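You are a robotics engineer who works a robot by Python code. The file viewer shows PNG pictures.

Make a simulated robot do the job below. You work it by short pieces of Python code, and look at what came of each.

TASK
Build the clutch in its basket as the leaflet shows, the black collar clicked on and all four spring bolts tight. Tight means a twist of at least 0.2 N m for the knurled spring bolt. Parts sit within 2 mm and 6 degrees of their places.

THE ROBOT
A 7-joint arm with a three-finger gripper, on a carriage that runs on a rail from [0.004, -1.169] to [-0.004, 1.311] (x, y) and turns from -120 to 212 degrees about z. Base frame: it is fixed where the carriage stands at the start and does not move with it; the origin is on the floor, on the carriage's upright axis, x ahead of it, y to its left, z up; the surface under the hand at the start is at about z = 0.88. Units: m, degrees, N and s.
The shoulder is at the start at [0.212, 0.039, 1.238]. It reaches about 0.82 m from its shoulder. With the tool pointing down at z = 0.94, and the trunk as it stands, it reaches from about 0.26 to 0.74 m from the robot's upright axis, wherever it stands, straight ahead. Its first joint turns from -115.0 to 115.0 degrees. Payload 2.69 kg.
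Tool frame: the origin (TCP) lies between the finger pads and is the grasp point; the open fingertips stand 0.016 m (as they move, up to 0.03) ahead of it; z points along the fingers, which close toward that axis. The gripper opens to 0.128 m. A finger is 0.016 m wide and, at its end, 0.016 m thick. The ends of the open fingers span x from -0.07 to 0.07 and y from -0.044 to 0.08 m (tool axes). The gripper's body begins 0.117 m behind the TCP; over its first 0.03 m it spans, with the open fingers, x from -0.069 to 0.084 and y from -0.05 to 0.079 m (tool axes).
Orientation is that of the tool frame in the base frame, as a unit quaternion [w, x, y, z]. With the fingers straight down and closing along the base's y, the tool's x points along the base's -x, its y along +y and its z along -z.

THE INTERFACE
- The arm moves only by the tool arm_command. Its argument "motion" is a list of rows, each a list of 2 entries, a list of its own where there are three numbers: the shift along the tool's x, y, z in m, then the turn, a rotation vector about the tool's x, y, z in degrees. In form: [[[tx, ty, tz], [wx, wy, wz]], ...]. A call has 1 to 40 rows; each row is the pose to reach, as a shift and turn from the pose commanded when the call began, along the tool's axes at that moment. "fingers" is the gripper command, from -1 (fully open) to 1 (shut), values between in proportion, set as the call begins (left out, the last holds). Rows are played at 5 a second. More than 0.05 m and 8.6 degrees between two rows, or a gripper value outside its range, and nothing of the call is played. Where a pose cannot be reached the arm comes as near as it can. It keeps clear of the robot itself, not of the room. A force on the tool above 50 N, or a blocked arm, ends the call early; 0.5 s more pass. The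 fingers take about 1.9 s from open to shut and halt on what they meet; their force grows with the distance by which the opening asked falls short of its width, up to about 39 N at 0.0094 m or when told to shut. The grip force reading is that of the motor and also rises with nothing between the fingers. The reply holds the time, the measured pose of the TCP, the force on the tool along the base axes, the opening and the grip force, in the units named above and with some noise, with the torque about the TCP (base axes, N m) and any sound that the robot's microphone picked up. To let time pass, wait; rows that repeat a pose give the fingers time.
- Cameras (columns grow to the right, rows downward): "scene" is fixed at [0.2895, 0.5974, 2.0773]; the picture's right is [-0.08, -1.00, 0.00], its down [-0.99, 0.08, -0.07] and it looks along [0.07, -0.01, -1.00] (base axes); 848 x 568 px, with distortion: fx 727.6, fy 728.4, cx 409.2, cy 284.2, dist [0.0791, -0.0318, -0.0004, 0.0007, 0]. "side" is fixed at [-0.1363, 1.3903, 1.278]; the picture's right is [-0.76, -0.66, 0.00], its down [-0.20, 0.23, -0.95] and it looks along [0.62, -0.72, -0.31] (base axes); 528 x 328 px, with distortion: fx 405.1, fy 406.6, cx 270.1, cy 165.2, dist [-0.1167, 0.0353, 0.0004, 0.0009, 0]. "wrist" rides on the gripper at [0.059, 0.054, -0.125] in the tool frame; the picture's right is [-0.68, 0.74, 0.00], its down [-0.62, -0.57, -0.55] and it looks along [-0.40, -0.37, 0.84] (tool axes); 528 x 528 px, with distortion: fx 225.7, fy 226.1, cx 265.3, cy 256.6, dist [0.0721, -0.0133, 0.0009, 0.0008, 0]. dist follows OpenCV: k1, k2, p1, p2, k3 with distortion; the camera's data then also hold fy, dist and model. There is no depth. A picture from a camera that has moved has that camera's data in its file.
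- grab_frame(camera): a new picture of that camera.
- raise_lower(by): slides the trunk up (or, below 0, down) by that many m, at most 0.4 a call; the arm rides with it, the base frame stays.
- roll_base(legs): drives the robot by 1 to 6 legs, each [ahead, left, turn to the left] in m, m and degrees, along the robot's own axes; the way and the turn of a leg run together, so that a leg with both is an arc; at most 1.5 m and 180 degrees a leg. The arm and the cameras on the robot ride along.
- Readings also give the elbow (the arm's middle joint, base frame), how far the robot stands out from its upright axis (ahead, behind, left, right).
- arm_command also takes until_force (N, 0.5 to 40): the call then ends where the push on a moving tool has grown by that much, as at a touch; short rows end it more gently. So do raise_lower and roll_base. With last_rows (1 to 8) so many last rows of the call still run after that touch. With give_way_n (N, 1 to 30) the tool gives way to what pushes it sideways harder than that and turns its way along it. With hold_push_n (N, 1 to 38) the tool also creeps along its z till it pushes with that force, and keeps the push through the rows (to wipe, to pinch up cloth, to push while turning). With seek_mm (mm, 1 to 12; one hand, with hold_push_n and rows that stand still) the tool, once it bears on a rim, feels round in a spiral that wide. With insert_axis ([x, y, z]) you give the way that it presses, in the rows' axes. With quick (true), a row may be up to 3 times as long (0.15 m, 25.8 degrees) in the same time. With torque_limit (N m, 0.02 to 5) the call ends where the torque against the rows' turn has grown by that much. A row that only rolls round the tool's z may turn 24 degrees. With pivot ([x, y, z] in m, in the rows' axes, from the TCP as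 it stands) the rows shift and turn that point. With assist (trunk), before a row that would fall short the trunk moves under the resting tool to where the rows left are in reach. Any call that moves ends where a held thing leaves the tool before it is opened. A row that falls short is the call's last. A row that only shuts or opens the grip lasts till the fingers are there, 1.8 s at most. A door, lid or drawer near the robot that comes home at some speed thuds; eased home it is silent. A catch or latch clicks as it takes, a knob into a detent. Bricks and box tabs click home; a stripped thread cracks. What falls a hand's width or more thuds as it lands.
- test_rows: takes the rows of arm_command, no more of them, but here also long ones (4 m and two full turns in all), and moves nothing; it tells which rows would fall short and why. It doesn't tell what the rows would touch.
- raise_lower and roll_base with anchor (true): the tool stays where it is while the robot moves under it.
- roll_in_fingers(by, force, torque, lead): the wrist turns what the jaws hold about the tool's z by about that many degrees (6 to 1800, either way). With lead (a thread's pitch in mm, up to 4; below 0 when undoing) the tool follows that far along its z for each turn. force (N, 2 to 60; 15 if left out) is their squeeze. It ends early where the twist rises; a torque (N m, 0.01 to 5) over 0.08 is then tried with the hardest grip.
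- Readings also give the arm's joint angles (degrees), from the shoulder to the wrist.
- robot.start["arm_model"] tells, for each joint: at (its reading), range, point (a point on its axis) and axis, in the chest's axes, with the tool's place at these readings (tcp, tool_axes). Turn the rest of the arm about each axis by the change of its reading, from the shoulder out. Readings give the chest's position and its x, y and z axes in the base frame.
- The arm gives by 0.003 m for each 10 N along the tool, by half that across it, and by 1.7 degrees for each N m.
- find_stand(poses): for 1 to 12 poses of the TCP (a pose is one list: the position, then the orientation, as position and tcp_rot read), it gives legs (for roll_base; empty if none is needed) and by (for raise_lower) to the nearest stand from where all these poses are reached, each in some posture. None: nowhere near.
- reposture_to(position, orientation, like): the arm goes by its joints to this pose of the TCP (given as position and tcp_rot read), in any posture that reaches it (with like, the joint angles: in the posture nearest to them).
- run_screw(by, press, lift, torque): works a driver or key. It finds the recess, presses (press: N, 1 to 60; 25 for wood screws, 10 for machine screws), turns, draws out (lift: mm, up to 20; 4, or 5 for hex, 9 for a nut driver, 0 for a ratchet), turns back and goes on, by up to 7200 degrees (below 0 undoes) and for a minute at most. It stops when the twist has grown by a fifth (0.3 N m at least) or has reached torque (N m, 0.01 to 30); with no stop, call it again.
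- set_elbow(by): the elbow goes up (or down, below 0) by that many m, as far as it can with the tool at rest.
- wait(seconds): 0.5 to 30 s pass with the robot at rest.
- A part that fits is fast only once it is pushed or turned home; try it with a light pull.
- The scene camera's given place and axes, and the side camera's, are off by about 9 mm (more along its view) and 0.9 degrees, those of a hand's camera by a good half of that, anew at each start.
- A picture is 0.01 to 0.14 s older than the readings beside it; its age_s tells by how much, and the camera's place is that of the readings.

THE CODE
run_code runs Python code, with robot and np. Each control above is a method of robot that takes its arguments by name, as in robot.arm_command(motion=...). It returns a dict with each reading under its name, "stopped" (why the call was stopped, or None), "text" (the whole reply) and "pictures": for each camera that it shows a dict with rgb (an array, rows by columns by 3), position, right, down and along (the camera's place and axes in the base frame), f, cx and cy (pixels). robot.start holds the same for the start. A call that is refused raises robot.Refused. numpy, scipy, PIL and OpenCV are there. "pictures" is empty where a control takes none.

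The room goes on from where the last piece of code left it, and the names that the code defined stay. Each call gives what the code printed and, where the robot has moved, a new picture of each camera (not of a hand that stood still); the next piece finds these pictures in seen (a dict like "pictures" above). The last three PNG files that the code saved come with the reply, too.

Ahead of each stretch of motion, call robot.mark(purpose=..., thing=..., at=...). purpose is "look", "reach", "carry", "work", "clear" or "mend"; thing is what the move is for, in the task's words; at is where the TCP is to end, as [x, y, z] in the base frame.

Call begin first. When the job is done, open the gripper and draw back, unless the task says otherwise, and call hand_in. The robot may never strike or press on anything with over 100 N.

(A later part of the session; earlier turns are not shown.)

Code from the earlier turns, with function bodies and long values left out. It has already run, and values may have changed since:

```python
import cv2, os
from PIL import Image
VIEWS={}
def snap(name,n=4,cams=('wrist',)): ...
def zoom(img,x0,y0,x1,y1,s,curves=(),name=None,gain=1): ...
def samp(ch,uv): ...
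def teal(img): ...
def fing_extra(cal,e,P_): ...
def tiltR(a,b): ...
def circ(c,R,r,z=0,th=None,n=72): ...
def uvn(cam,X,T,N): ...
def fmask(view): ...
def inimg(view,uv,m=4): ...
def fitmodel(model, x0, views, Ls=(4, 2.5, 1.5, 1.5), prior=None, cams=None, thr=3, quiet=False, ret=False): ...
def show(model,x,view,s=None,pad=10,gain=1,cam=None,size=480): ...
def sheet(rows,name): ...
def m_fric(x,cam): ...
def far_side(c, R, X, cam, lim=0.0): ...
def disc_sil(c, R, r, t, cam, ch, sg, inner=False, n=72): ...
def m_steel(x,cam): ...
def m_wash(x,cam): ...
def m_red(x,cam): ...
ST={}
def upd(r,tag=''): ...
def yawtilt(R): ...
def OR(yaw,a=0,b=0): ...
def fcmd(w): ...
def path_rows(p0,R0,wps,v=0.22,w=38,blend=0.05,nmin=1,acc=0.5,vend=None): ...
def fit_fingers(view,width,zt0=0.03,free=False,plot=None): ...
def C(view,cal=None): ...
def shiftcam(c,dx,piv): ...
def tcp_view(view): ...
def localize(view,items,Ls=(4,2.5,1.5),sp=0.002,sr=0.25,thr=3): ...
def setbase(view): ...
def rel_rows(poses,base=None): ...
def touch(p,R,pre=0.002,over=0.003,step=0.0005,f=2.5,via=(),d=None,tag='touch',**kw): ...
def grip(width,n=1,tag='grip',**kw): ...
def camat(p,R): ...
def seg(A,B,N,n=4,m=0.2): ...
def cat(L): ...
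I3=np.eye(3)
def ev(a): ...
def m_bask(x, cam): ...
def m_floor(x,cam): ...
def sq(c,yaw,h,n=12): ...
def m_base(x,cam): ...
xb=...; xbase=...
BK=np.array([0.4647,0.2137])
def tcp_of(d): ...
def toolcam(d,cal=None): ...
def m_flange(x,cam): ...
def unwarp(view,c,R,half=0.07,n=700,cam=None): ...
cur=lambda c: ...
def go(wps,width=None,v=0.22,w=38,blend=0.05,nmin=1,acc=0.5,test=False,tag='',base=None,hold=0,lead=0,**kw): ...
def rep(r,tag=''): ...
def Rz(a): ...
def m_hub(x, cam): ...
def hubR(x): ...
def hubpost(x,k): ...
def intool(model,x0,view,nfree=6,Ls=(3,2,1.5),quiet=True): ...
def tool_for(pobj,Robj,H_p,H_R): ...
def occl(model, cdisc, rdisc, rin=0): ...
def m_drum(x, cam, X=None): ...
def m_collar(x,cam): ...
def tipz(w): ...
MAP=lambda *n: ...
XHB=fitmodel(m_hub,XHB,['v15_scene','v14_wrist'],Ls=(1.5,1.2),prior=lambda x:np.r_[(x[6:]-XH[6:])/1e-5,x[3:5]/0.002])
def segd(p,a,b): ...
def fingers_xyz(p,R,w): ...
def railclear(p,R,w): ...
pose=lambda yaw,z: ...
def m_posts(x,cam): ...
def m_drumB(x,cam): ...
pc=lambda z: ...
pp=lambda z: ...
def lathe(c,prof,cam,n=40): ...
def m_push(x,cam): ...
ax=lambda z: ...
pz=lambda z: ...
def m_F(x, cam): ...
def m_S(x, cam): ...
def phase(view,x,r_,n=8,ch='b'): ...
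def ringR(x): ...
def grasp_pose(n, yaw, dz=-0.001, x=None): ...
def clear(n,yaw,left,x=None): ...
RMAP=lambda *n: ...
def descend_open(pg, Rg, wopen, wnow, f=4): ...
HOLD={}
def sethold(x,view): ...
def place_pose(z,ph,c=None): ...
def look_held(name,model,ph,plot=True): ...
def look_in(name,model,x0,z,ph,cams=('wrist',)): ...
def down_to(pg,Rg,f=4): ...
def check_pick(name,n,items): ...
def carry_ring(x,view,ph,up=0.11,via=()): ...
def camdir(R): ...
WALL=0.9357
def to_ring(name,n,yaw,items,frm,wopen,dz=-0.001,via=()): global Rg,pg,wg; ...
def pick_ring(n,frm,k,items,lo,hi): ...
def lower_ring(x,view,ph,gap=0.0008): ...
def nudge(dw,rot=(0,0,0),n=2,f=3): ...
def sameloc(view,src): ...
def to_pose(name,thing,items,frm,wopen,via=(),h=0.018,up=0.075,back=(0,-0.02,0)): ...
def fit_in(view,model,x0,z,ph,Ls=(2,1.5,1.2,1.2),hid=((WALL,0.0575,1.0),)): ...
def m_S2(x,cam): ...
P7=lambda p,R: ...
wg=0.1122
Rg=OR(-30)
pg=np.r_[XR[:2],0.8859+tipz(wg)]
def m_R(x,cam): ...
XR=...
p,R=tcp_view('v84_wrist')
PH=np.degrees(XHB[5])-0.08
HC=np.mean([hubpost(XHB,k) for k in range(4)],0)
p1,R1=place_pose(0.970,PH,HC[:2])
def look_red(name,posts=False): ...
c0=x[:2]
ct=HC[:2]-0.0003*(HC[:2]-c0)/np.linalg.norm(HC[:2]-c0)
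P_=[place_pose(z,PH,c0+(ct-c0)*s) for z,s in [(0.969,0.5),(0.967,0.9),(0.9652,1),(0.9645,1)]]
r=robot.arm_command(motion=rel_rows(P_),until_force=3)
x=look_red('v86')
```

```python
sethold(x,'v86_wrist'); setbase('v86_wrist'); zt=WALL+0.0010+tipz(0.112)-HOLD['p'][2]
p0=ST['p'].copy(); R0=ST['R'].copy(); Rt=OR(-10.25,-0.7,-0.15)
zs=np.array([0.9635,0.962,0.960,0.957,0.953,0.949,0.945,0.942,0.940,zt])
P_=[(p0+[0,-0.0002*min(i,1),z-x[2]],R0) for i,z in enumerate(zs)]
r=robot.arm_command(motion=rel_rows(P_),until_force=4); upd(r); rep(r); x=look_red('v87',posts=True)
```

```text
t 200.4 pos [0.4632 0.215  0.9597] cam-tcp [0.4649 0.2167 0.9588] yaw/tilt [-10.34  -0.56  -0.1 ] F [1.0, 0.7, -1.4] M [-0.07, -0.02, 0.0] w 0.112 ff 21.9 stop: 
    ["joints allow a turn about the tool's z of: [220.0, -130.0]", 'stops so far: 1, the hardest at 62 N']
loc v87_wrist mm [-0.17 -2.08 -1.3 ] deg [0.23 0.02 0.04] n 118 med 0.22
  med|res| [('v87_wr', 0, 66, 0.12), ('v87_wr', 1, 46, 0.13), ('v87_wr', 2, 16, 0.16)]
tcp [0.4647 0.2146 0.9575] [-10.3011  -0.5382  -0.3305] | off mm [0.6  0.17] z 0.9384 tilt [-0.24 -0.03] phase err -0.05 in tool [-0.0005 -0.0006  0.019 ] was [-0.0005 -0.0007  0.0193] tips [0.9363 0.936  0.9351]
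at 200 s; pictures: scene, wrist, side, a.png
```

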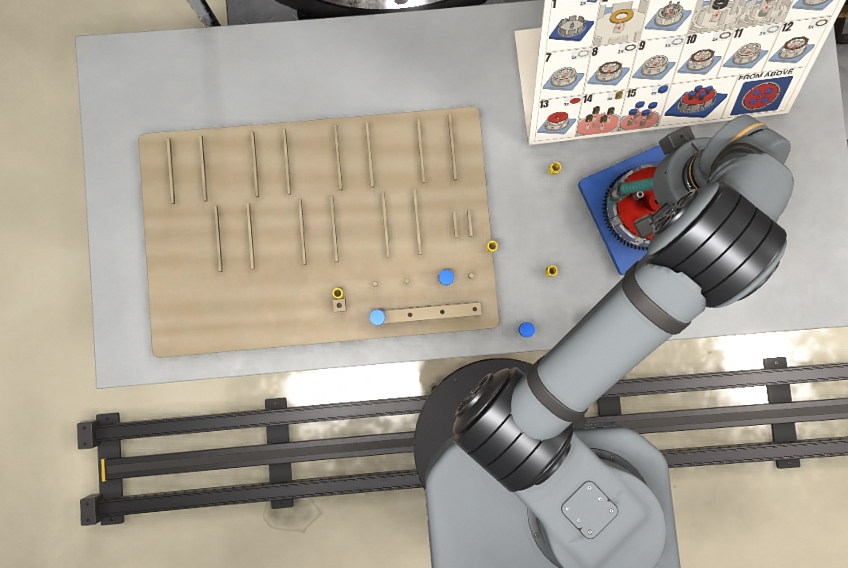

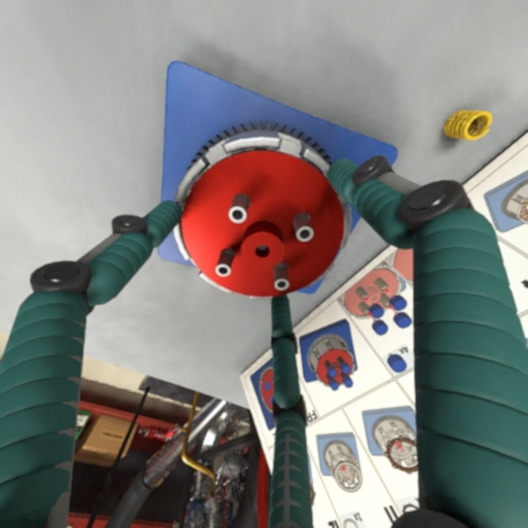

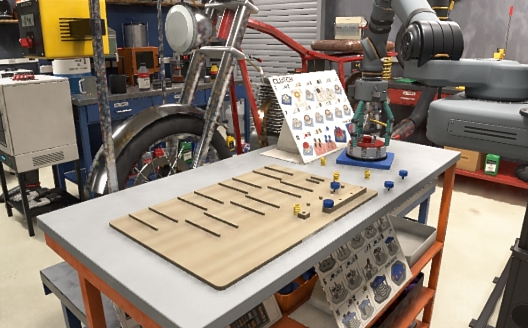

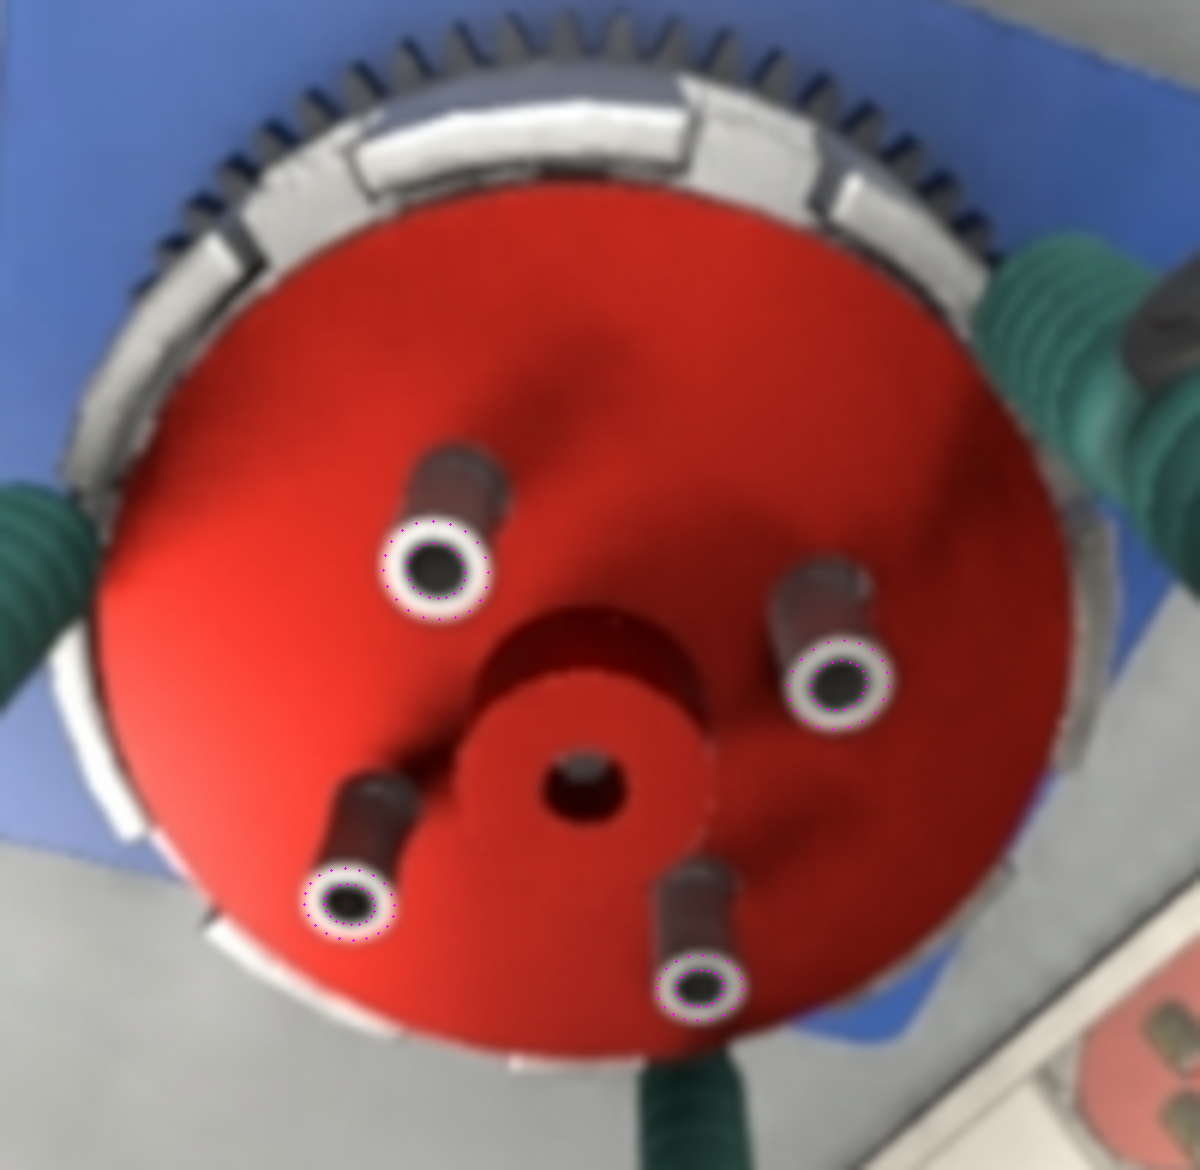

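```python
robot.mark(purpose='clear',thing='red pressure plate',at=ST['p'].tolist()); r=grip(0.122)
snap('v88',10,('wrist',)); localize('v88_wrist',[(m_bask,xb),(m_base,xbase),(m_posts,XHB)][1:]+[(lambda x,c:m_bask(x,c)[:3],xb)])
def m_R2(x,cam): m=m_R(x,cam); return [m[0],m[2]]
xin,mm=fit_in('v88_wrist',m_R2,XR,0.934,PH,Ls=(3,2,1.5,1.2))
c=C('v88_wrist'); zoom(VIEWS['v88_wrist']['rgb'],165,120,365,315,6,[c.proj(m[0][m[5]]) for m in mm(xin,c)],name='a.png');
```

```text
grip t 201.0 pos [0.4632 0.2151 0.9597] cam-tcp [0.4649 0.2167 0.9588] yaw/tilt [-10.32  -0.58  -0.1 ] F [-1.3, -0.6, 0.2] M [0.03, 0.02, -0.03] w 0.1224 ff 0.0 stop: 
    ['mean force: [0.29, -0.19, -0.59]', "joints allow a turn about the tool's z of: [220.0, -130.0]", 'stops so far: 1, the hardest at 62 N']
loc v88_wrist mm [-0.18 -1.9  -1.46] deg [0.15 0.   0.13] n 222 med 0.3
  med|res| [('v88_wr', 0, 71, 0.06), ('v88_wr', 1, 13, 0.23)]
ring off mm [ 1.12 -1.13] z 0.9302 tilt [-0.64  0.89] phase err -0.65
at 201 s; pictures: scene, wrist, side, a.png
```

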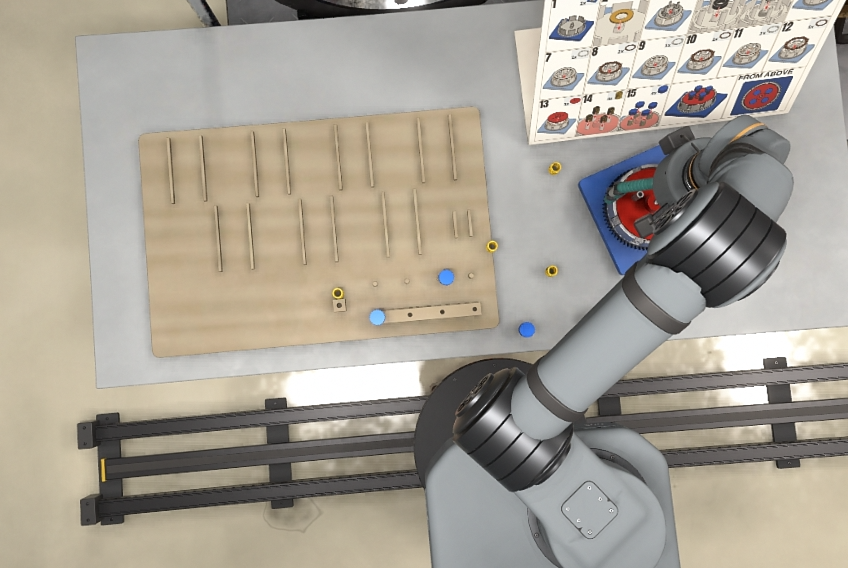

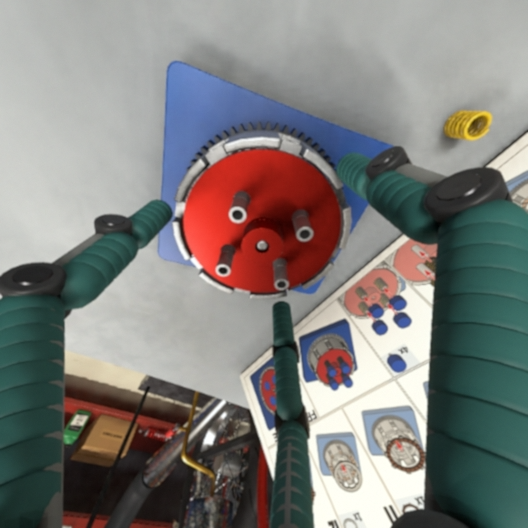

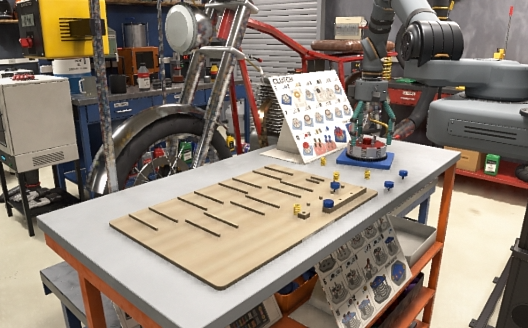

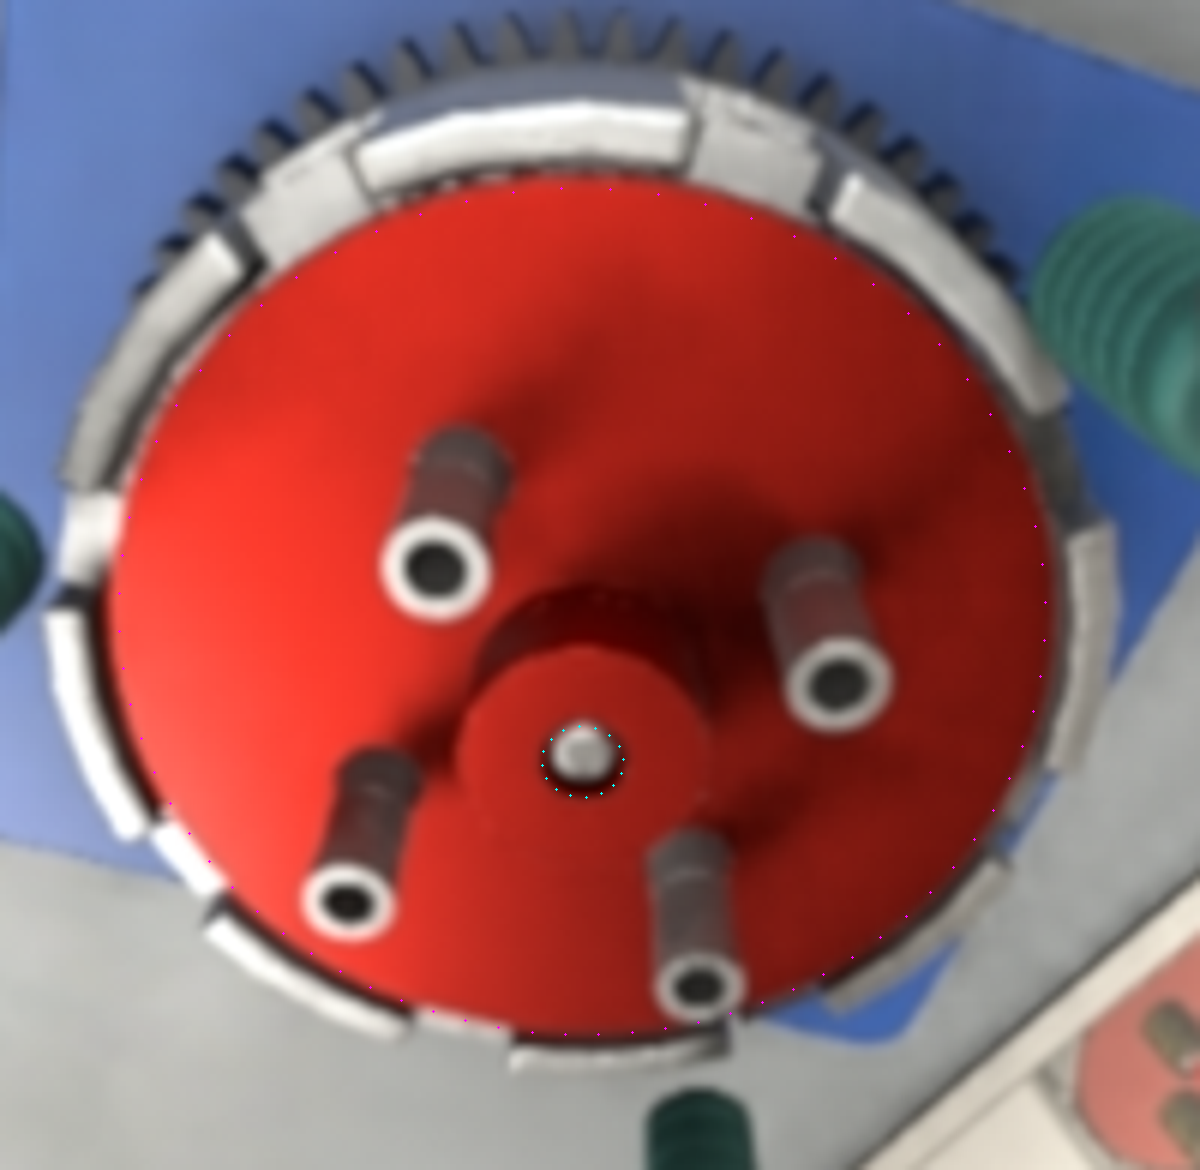

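```python
for v,z0 in (('v87_wrist',0.938),('v88_wrist',0.934)):
  for L in ((1.5,1.2,1.2),(4,2.5,1.5)):
    xin,mm=fit_in(v,lambda x,c:[m_R(x,c)[0]],XR,z0,PH,Ls=L)
c=C('v88_wrist'); im=VIEWS['v88_wrist']['rgb'].astype(float); 
xx=np.r_[BK,0.934,0,0,np.radians(PH),XR[6:]]
zoom(VIEWS['v88_wrist']['rgb'],165,120,365,315,6,[c.proj(m_R(xx,c)[0][0]),c.proj(m_R(xx,c)[2][0]),c.proj(circ(xx[:3],I3,0.014,XR[10],n=30)[0])],name='a.png');
```

```text
  med|res| [('v87_wr', 0, 65, 0.14)]
ring off mm [0.62 0.38] z 0.9384 tilt [-0.1   0.03] phase err 0.06
  med|res| [('v87_wr', 0, 65, 0.16)]
ring off mm [0.64 0.39] z 0.9384 tilt [-0.14  0.02] phase err 0.11
  med|res| [('v88_wr', 0, 71, 0.08)]
ring off mm [0.41 0.28] z 0.9329 tilt [0.11 0.53] phase err 0.01
  med|res| [('v88_wr', 0, 71, 0.09)]
ring off mm [0.43 0.28] z 0.9328 tilt [0.08 0.56] phase err -0.03
at 201 s; pictures: a.png
```

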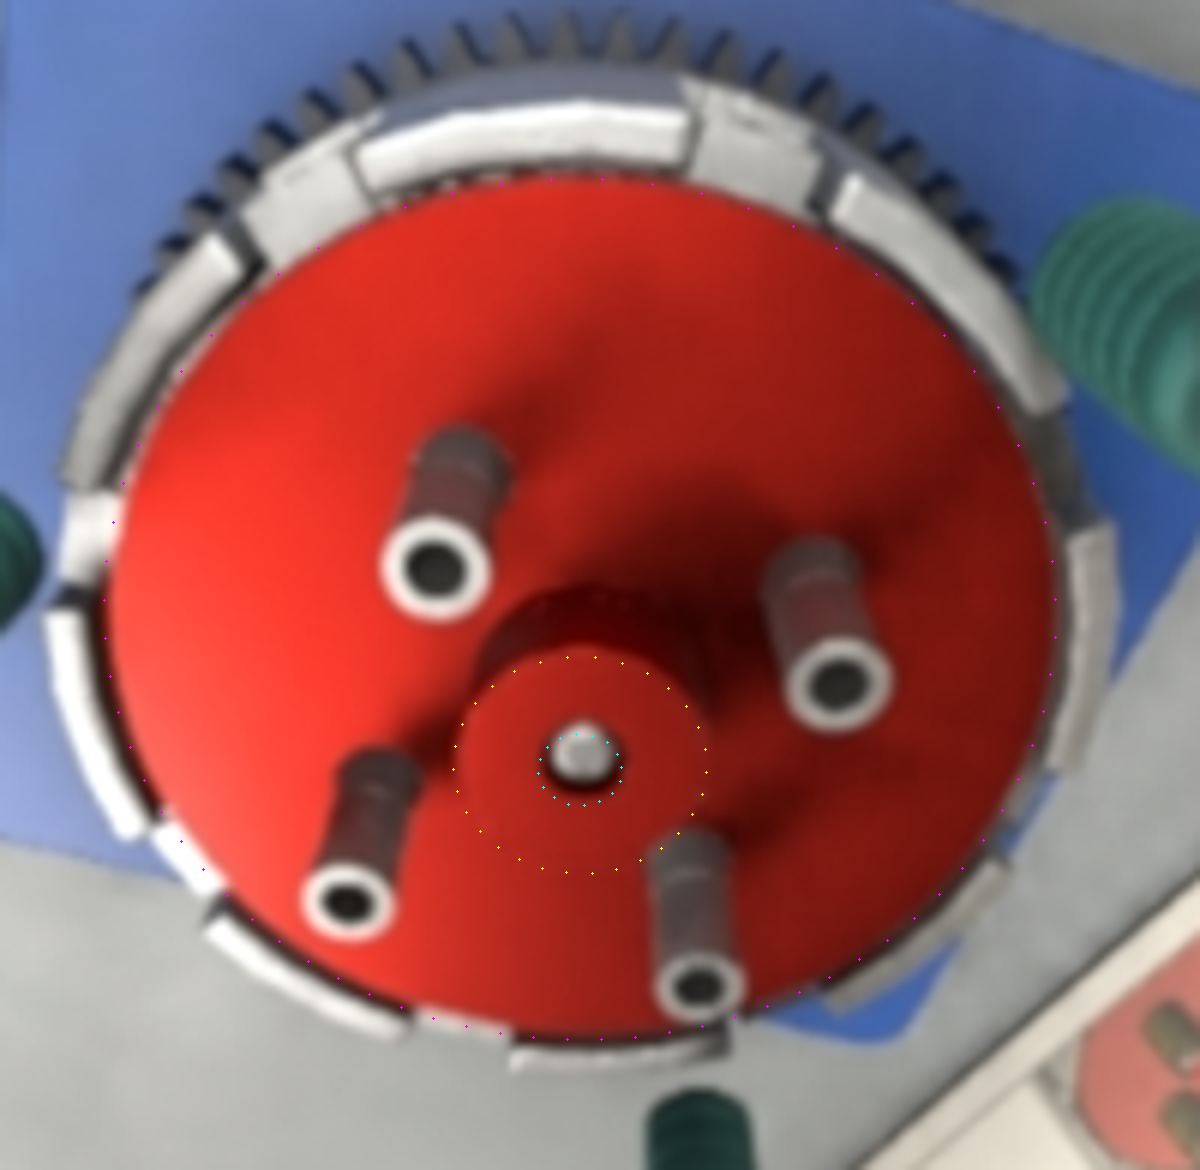

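```python
TOPS={'s1':(0.3684,0.7177,.9086),'s2':(0.423,0.4657,.909),'s3':(0.3765,0.3725,.900),'s4':(0.5427,0.3507,.899),'b1':(0.3246,0.6576,.9117),'b2':(0.3792,0.543,.9096),'b3':(0.2861,0.422,.9017),'b4':(0.295,0.307,.9015)}
def best_views(X,n=6,sep=0.03):
    L=[]
    for v in VIEWS:
        if v.endswith('wrist'):
            c=C(v); uv=c.proj(np.array([X]))[0]; d=np.linalg.norm(X-c.p)
            if (X-c.p)@c.R[:,2]>0.05 and 18<uv[0]<510 and 18<uv[1]<510 and inimg(v,uv[None]+np.array([[0,0],[8,0],[-8,0],[0,8],[0,-8]])).all(): L.append((d,v,c.p))
    L.sort(key=lambda a:a[0]); out=[]
    for d,v,p in L:
        if all(np.linalg.norm(p-q)>sep for _,_,q in out): out.append((d,v,p))
    return [v for _,v,_ in out[:n]]
def tiles(X,views,curves=None,half=0.026,size=240):
    T_=[]
    for v in views:
        c=C(v); uv=c.proj(np.array([X]))[0]; h=int(np.ceil(np.abs(c.proj(np.array([X])+np.r_[np.eye(3),-np.eye(3)]*half)-uv).max())); im=np.pad(VIEWS[v]['rgb'],((200,200),(200,200),(0,0))); x0,y0=int(round(uv[0]))-h+200,int(round(uv[1]))-h+200
        t=zoom(im,x0,y0,x0+2*h,y0+2*h,size/(2*h)+1e-6,[c.proj(a)+200 for a in (curves(c) if curves else [])]); t=np.ascontiguousarray(t[:size,:size]); cv2.putText(t,v[:6],(2,12),0,0.45,(0,0,0),1); T_.append(t)
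    return T_
def sheet2(rows,name):
    n=max(len(r_) for r_ in rows); s=rows[0][0].shape[0]
    Image.fromarray(np.vstack([np.hstack(r_+[np.zeros((s,s,3),np.uint8)]*(n-len(r_))) for r_ in rows])).save(name)
BV={k:best_views(np.array(X)-[0,0,0.011]) for k,X in TOPS.items()}; print(BV)
sheet2([tiles(np.array(TOPS[k])-[0,0,0.011],BV[k]) for k in('s1','s2','s3','s4')],'a.png')
sheet2([tiles(np.array(TOPS[k])-[0,0,0.011],BV[k]) for k in('b1','b2','b3','b4')],'b.png')
```

```text
{'s1': ['v40_wrist', 'v28_wrist', 'v83_wrist', 'v26_wrist', 'v31_wrist', 'v17_wrist'], 's2': ['v53_wrist', 'v88_wrist', 'v29_wrist', 'v83_wrist', 'v17_wrist', 'v12_wrist'], 's3': ['v60_wrist', 'v27_wrist', 'v26_wrist', 'v83_wrist', 'v17_wrist', 'v15_wrist'], 's4': ['v80_wrist', 'v8_wrist', 'v34_wrist', 'v65_wrist', 'v13_wrist', 'v6_wrist'], 'b1': ['v83_wrist', 'v16_wrist', 'v15_wrist', 'v12_wrist', 'v1_wrist', 'v9_wrist'], 'b2': ['v53_wrist', 'v59_wrist', 'v83_wrist', 'v16_wrist', 'v15_wrist', 'v1_wrist'], 'b3': ['v63_wrist', 'v27_wrist', 'v83_wrist'], 'b4': ['v29_wrist', 'v37_wrist', 'v27_wrist', 'v26_wrist', 'v83_wrist']}
at 201 s; pictures: a.png, b.png
```

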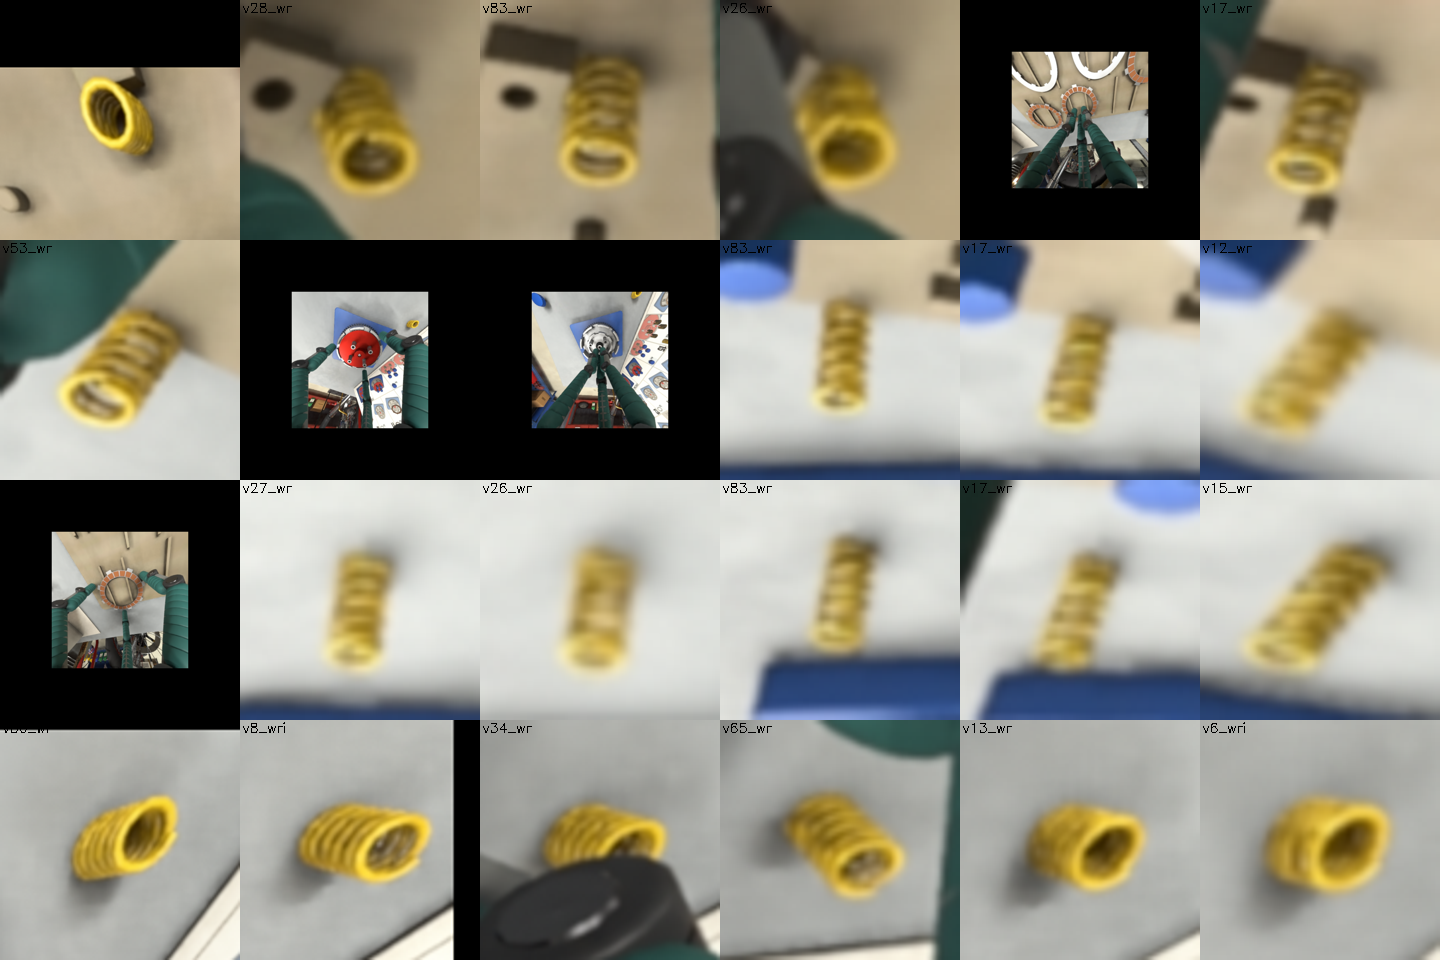

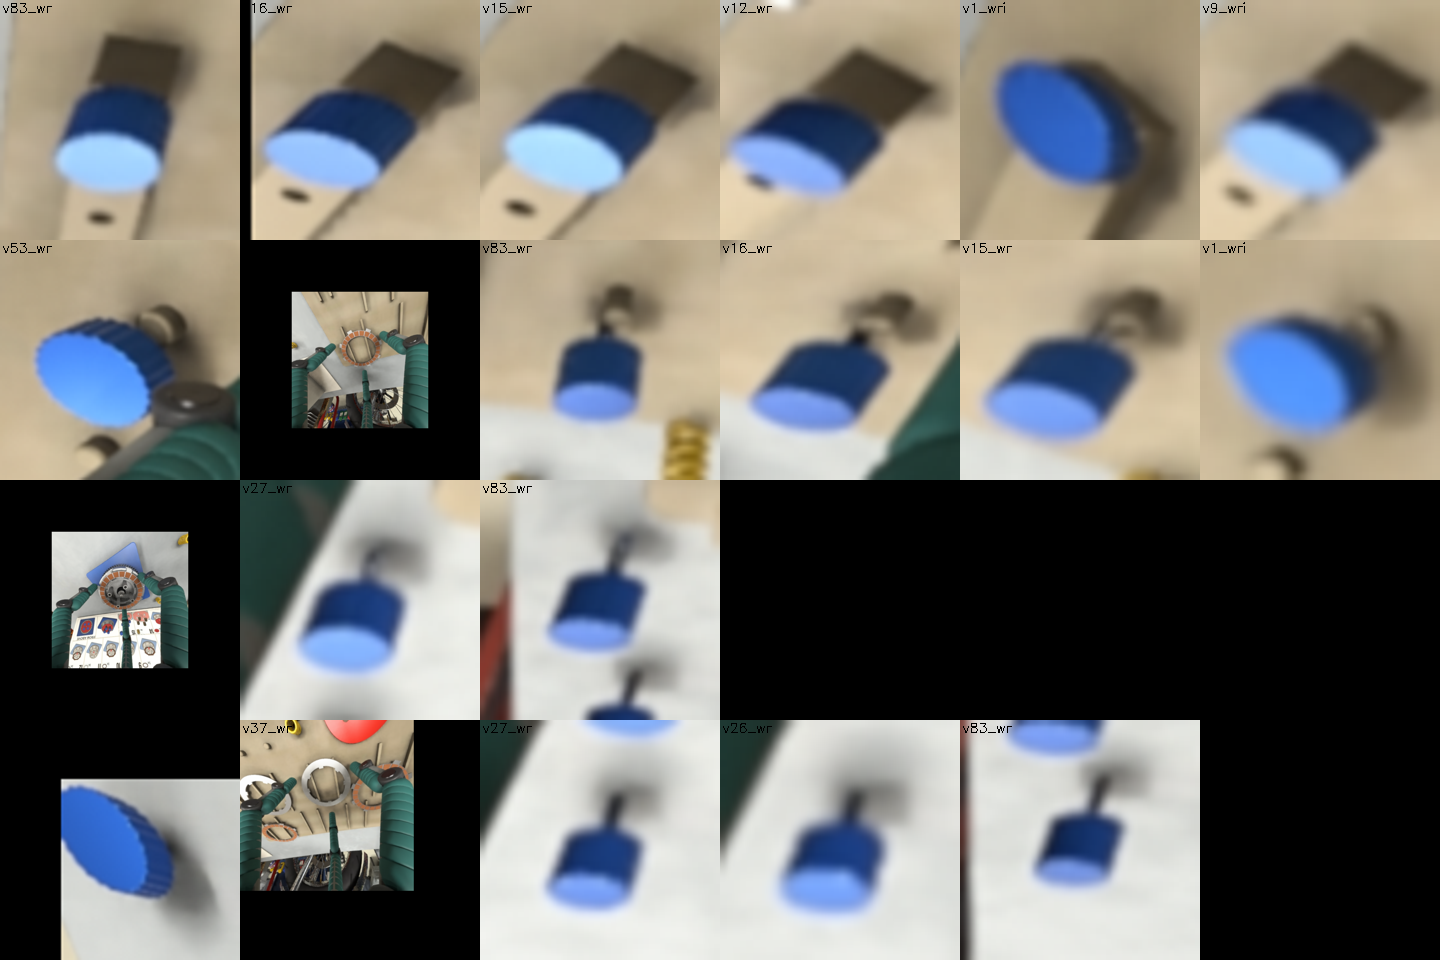

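```python
def cyl_sil(c,R,r,h,cam,n=36,ns=5):
    a=circ(c,R,r,0,n=n); b=circ(c,R,r,-h,n=n); f=((a[0]-cam.p)*a[2]).sum(1)>0
    rim=(np.where(f[:,None],a[0],b[0]),a[1],a[2])
    d=R.T@(cam.p-c); D=np.hypot(d[0],d[1]); ph=np.arctan2(d[1],d[0]); al=np.arccos(min(r/max(D,1e-6),1)); S=[]
    for s in(-1,1):
        u=R@ev(ph+s*al); S.append(seg(c+u*r,c+u*r-R[:,2]*h,u,n=ns,m=0.15))
    return rim,cat(S),f
def m_spr(x,cam):
    # top centre, tilt(2), r_out, height, r_in
    R=tiltR(x[3],x[4]); rim,sides,f=cyl_sil(x[:3],R,x[5],x[6],cam)
    return [rim+('yb',-1),sides+('yb',-1)]
def m_head(x,cam):
    R=tiltR(x[3],x[4]); rim,sides,f=cyl_sil(x[:3],R,x[5],x[6],cam); a=circ(x[:3],R,x[5],0,n=36)
    return [rim+('br',-1),sides+('br',-1),a+('b',-1,~f)]
def best_views(X,n=6,sep=0.03):
    L=[]
    for v in VIEWS:
        if v.endswith('wrist'):
            c=C(v); uv=c.proj(np.array([X]))[0]; d=np.linalg.norm(X-c.p)
            if (X-c.p)@c.R[:,2]>0.58*d and 18<uv[0]<510 and 18<uv[1]<510 and inimg(v,uv[None]+np.array([[0,0],[8,0],[-8,0],[0,8],[0,-8]])).all(): L.append((d,v,c.p))
    L.sort(key=lambda a:a[0]); out=[]
    for d,v,p in L:
        if all(np.linalg.norm(p-q)>sep for _,_,q in out): out.append((d,v,p))
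    return [v for _,v,_ in out[:n]]
BV={k:best_views(np.array(X)-[0,0,0.011],5) for k,X in TOPS.items()}; OBJ={}
for k,X in TOPS.items():
    vs=BV[k]+['v81_scene','v81_side']; mod=m_spr if k[0]=='s' else m_head
    x0=np.r_[X,0,0,(0.009 if k[0]=='s' else 0.013),(0.023 if k[0]=='s' else 0.012)]
    OBJ[k]=fitmodel(mod,x0,vs,Ls=(3,2,1.5,1.2),prior=lambda x:x[3:5]/0.01,quiet=True); print(k,vs,np.round(OBJ[k],4))
for g,nm in((('s1','s2','s3','s4'),'a.png'),(('b1','b2','b3','b4'),'b.png')):
    sheet2([tiles(OBJ[k][:3]-[0,0,0.011],BV[k]+['v81_side'],lambda c:[m[0] for m in (m_spr if k[0]=='s' else m_head)(OBJ[k],c)]) for k in g],nm)
```

```text
s1 ['v40_wrist', 'v28_wrist', 'v83_wrist', 'v26_wrist', 'v17_wrist', 'v81_scene', 'v81_side'] [ 0.3685  0.7176  0.908  -0.0021  0.0037  0.0082  0.0194]
s2 ['v53_wrist', 'v83_wrist', 'v17_wrist', 'v12_wrist', 'v9_wrist', 'v81_scene', 'v81_side'] [ 0.4236  0.465   0.9088  0.0097 -0.0026  0.0082  0.02  ]
s3 ['v27_wrist', 'v26_wrist', 'v83_wrist', 'v17_wrist', 'v15_wrist', 'v81_scene', 'v81_side'] [ 0.3763  0.3718  0.9012  0.0024 -0.0085  0.0076  0.0211]
s4 ['v80_wrist', 'v8_wrist', 'v34_wrist', 'v65_wrist', 'v13_wrist', 'v81_scene', 'v81_side'] [ 0.5433  0.3506  0.8983  0.0053 -0.0017  0.0081  0.0199]
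b1 ['v83_wrist', 'v16_wrist', 'v15_wrist', 'v12_wrist', 'v1_wrist', 'v81_scene', 'v81_side'] [0.3246 0.6578 0.9118 0.0003 0.0456 0.0118 0.0111]
b2 ['v53_wrist', 'v83_wrist', 'v16_wrist', 'v15_wrist', 'v1_wrist', 'v81_scene', 'v81_side'] [0.3794 0.5423 0.9096 0.0143 0.0396 0.0115 0.011 ]
b3 ['v27_wrist', 'v83_wrist', 'v81_scene', 'v81_side'] [ 0.2859  0.4207  0.8999 -0.0347  0.0209  0.0113  0.0095]
b4 ['v29_wrist', 'v27_wrist', 'v26_wrist', 'v83_wrist', 'v81_scene', 'v81_side'] [0.2969 0.3052 0.9004 0.0365 0.0137 0.0114 0.0104]
at 201 s; pictures: a.png, b.png
```

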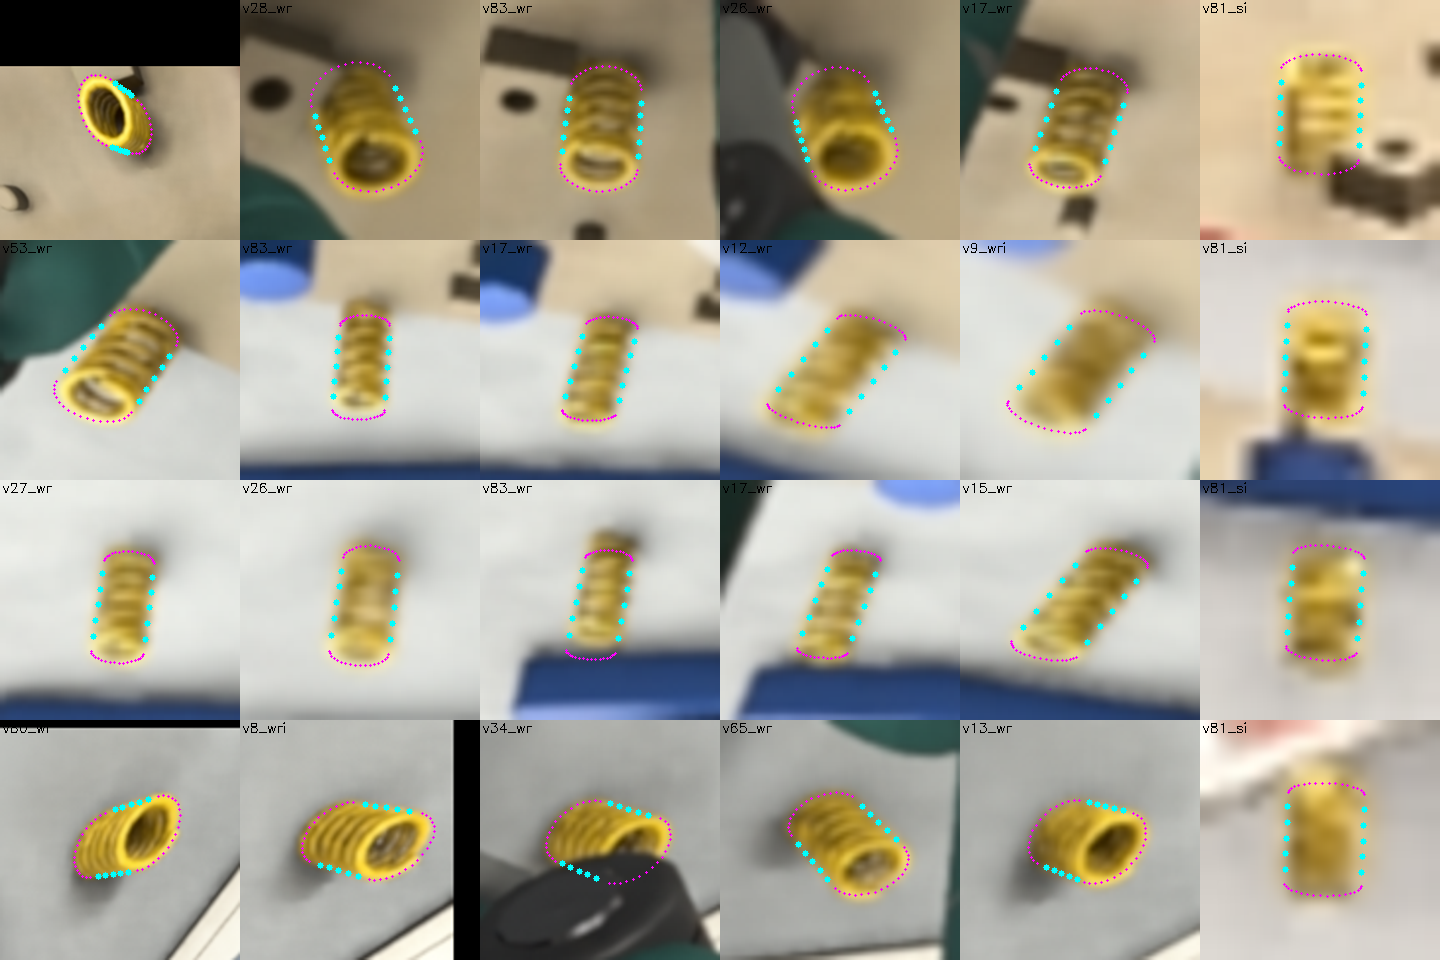

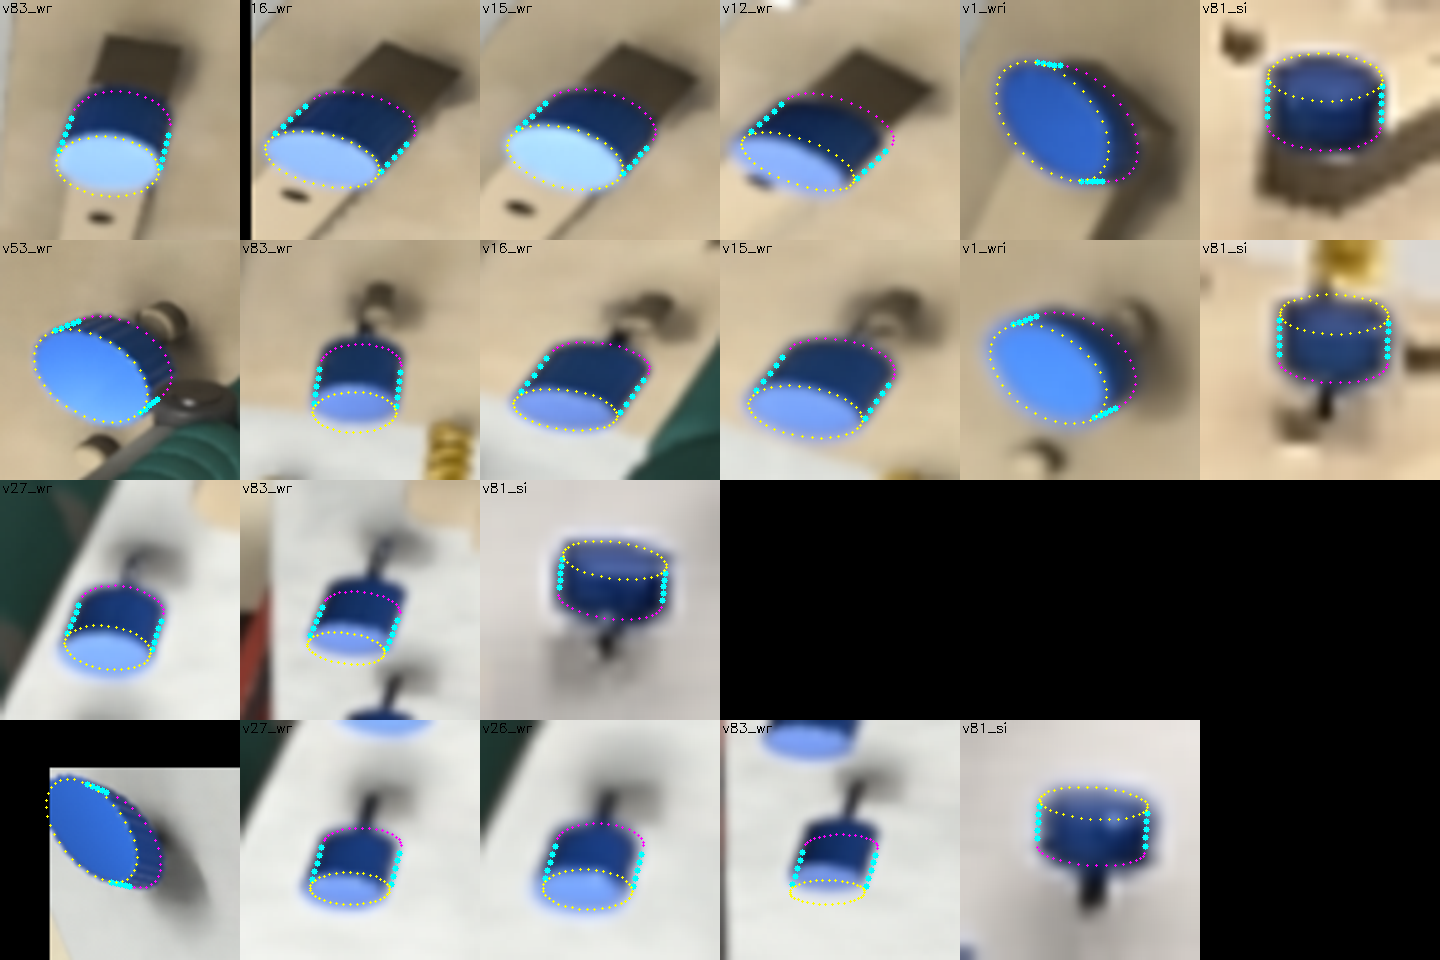

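```python
XRB=np.r_[BK+[0.0004,0.0003],0.9329,0,0,np.radians(19.38),XR[6:]]
m_rim=lambda x,c:[m_R(x,c)[0]]
m_wall=lambda x,c:m_bask(x,c)[:3]
OMAP=lambda *n:[((m_spr if k[0]=='s' else m_head),OBJ[k]) for k in n]
POST=[hubpost(XHB,k) for k in range(4)]; PYAW=[-25.6,-55.6,34.4,4.4]
def to_small(name,thing,frm,wopen,items,h=0.016,up=0.05,pre=0,via=(),hi=0.07,test=False):
    if frm: setbase(frm)
    if not test: robot.mark(purpose='reach',thing=thing,at=pg.tolist())
    p0,R0=ST['p'].copy(),ST['R'].copy(); b=None
    if pre and not test:
        r=robot.arm_command(motion=rel_rows([(p0+[0,0,pre*s],R0) for s in(0.35,1)])); upd(r); b=(p0+[0,0,pre],R0)
    wps=[(p0+[0,0,up],R0)]+list(via)+[(pg+[0,0,hi],Rg),(pg+[0,0,h],Rg)]
    r=go(wps,width=wopen,blend=[0.02]+[0.1]*len(via)+[0.04],base=b,test=test)
    if test: return r
    snap(name,8,('wrist','scene')); localize(name+'_wrist',items); p,R=tcp_view(name+'_wrist'); print('tcp-goal',p-pg,yawtilt(R)); return r
def overlay(view,items,box=(165,140,365,335),s=6,extra=(),name='a.png'):
    c=C(view); cur_=[c.proj(np.concatenate([m[0] for m in mod(x_,c)])) for mod,x_ in items]+[c.proj(e) for e in extra]
    zoom(VIEWS[view]['rgb'],*box,s,cur_,name=name)
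wg=0.0168; Rg=OR(0); pg=np.r_[OBJ['s4'][:2],0.8995-0.011+tipz(wg)]
r=to_small('v89','spring','v88_wrist',0.028,OMAP('s4')+[(m_base,xbase),(m_rim,XRB),(m_posts,XHB)],pre=0.03,up=0.05,via=[(np.r_[0.515,0.30,1.005],OR(-3))],hi=0.06,h=0.019)
overlay('v89_wrist',OMAP('s4'))
zoom(VIEWS['v89_scene']['rgb'],600,155,700,255,8,name='b.png');
```

```text
t 203.7 pos [0.5415 0.3508 0.9389] cam-tcp [0.5411 0.3516 0.9357] yaw/tilt [-0.    0.21 -0.25] F [0.1, -0.6, -0.6] M [-0.03, 0.0, 0.03] w 0.0283 ff 0.0 stop: 
    ["joints allow a turn about the tool's z of: [210.0, -140.0]", 'stops so far: 1, the hardest at 62 N']
    err mm [-2.1  1.   0.2] deg [ 0.25  0.21 -0.  ] q [-47.0, 71.6, 54.3, 91.3, -10.2, 40.5, -34.9] rows 7
loc v89_wrist mm [ 1.73 -0.96 -3.12] deg [-0.08  0.01  0.19] n 109 med 0.33
tcp-goal [-0.0004  0.      0.0161] [ 0.188   0.2213 -0.1734]
at 204 s; pictures: scene, wrist, side, a.png, b.png
```

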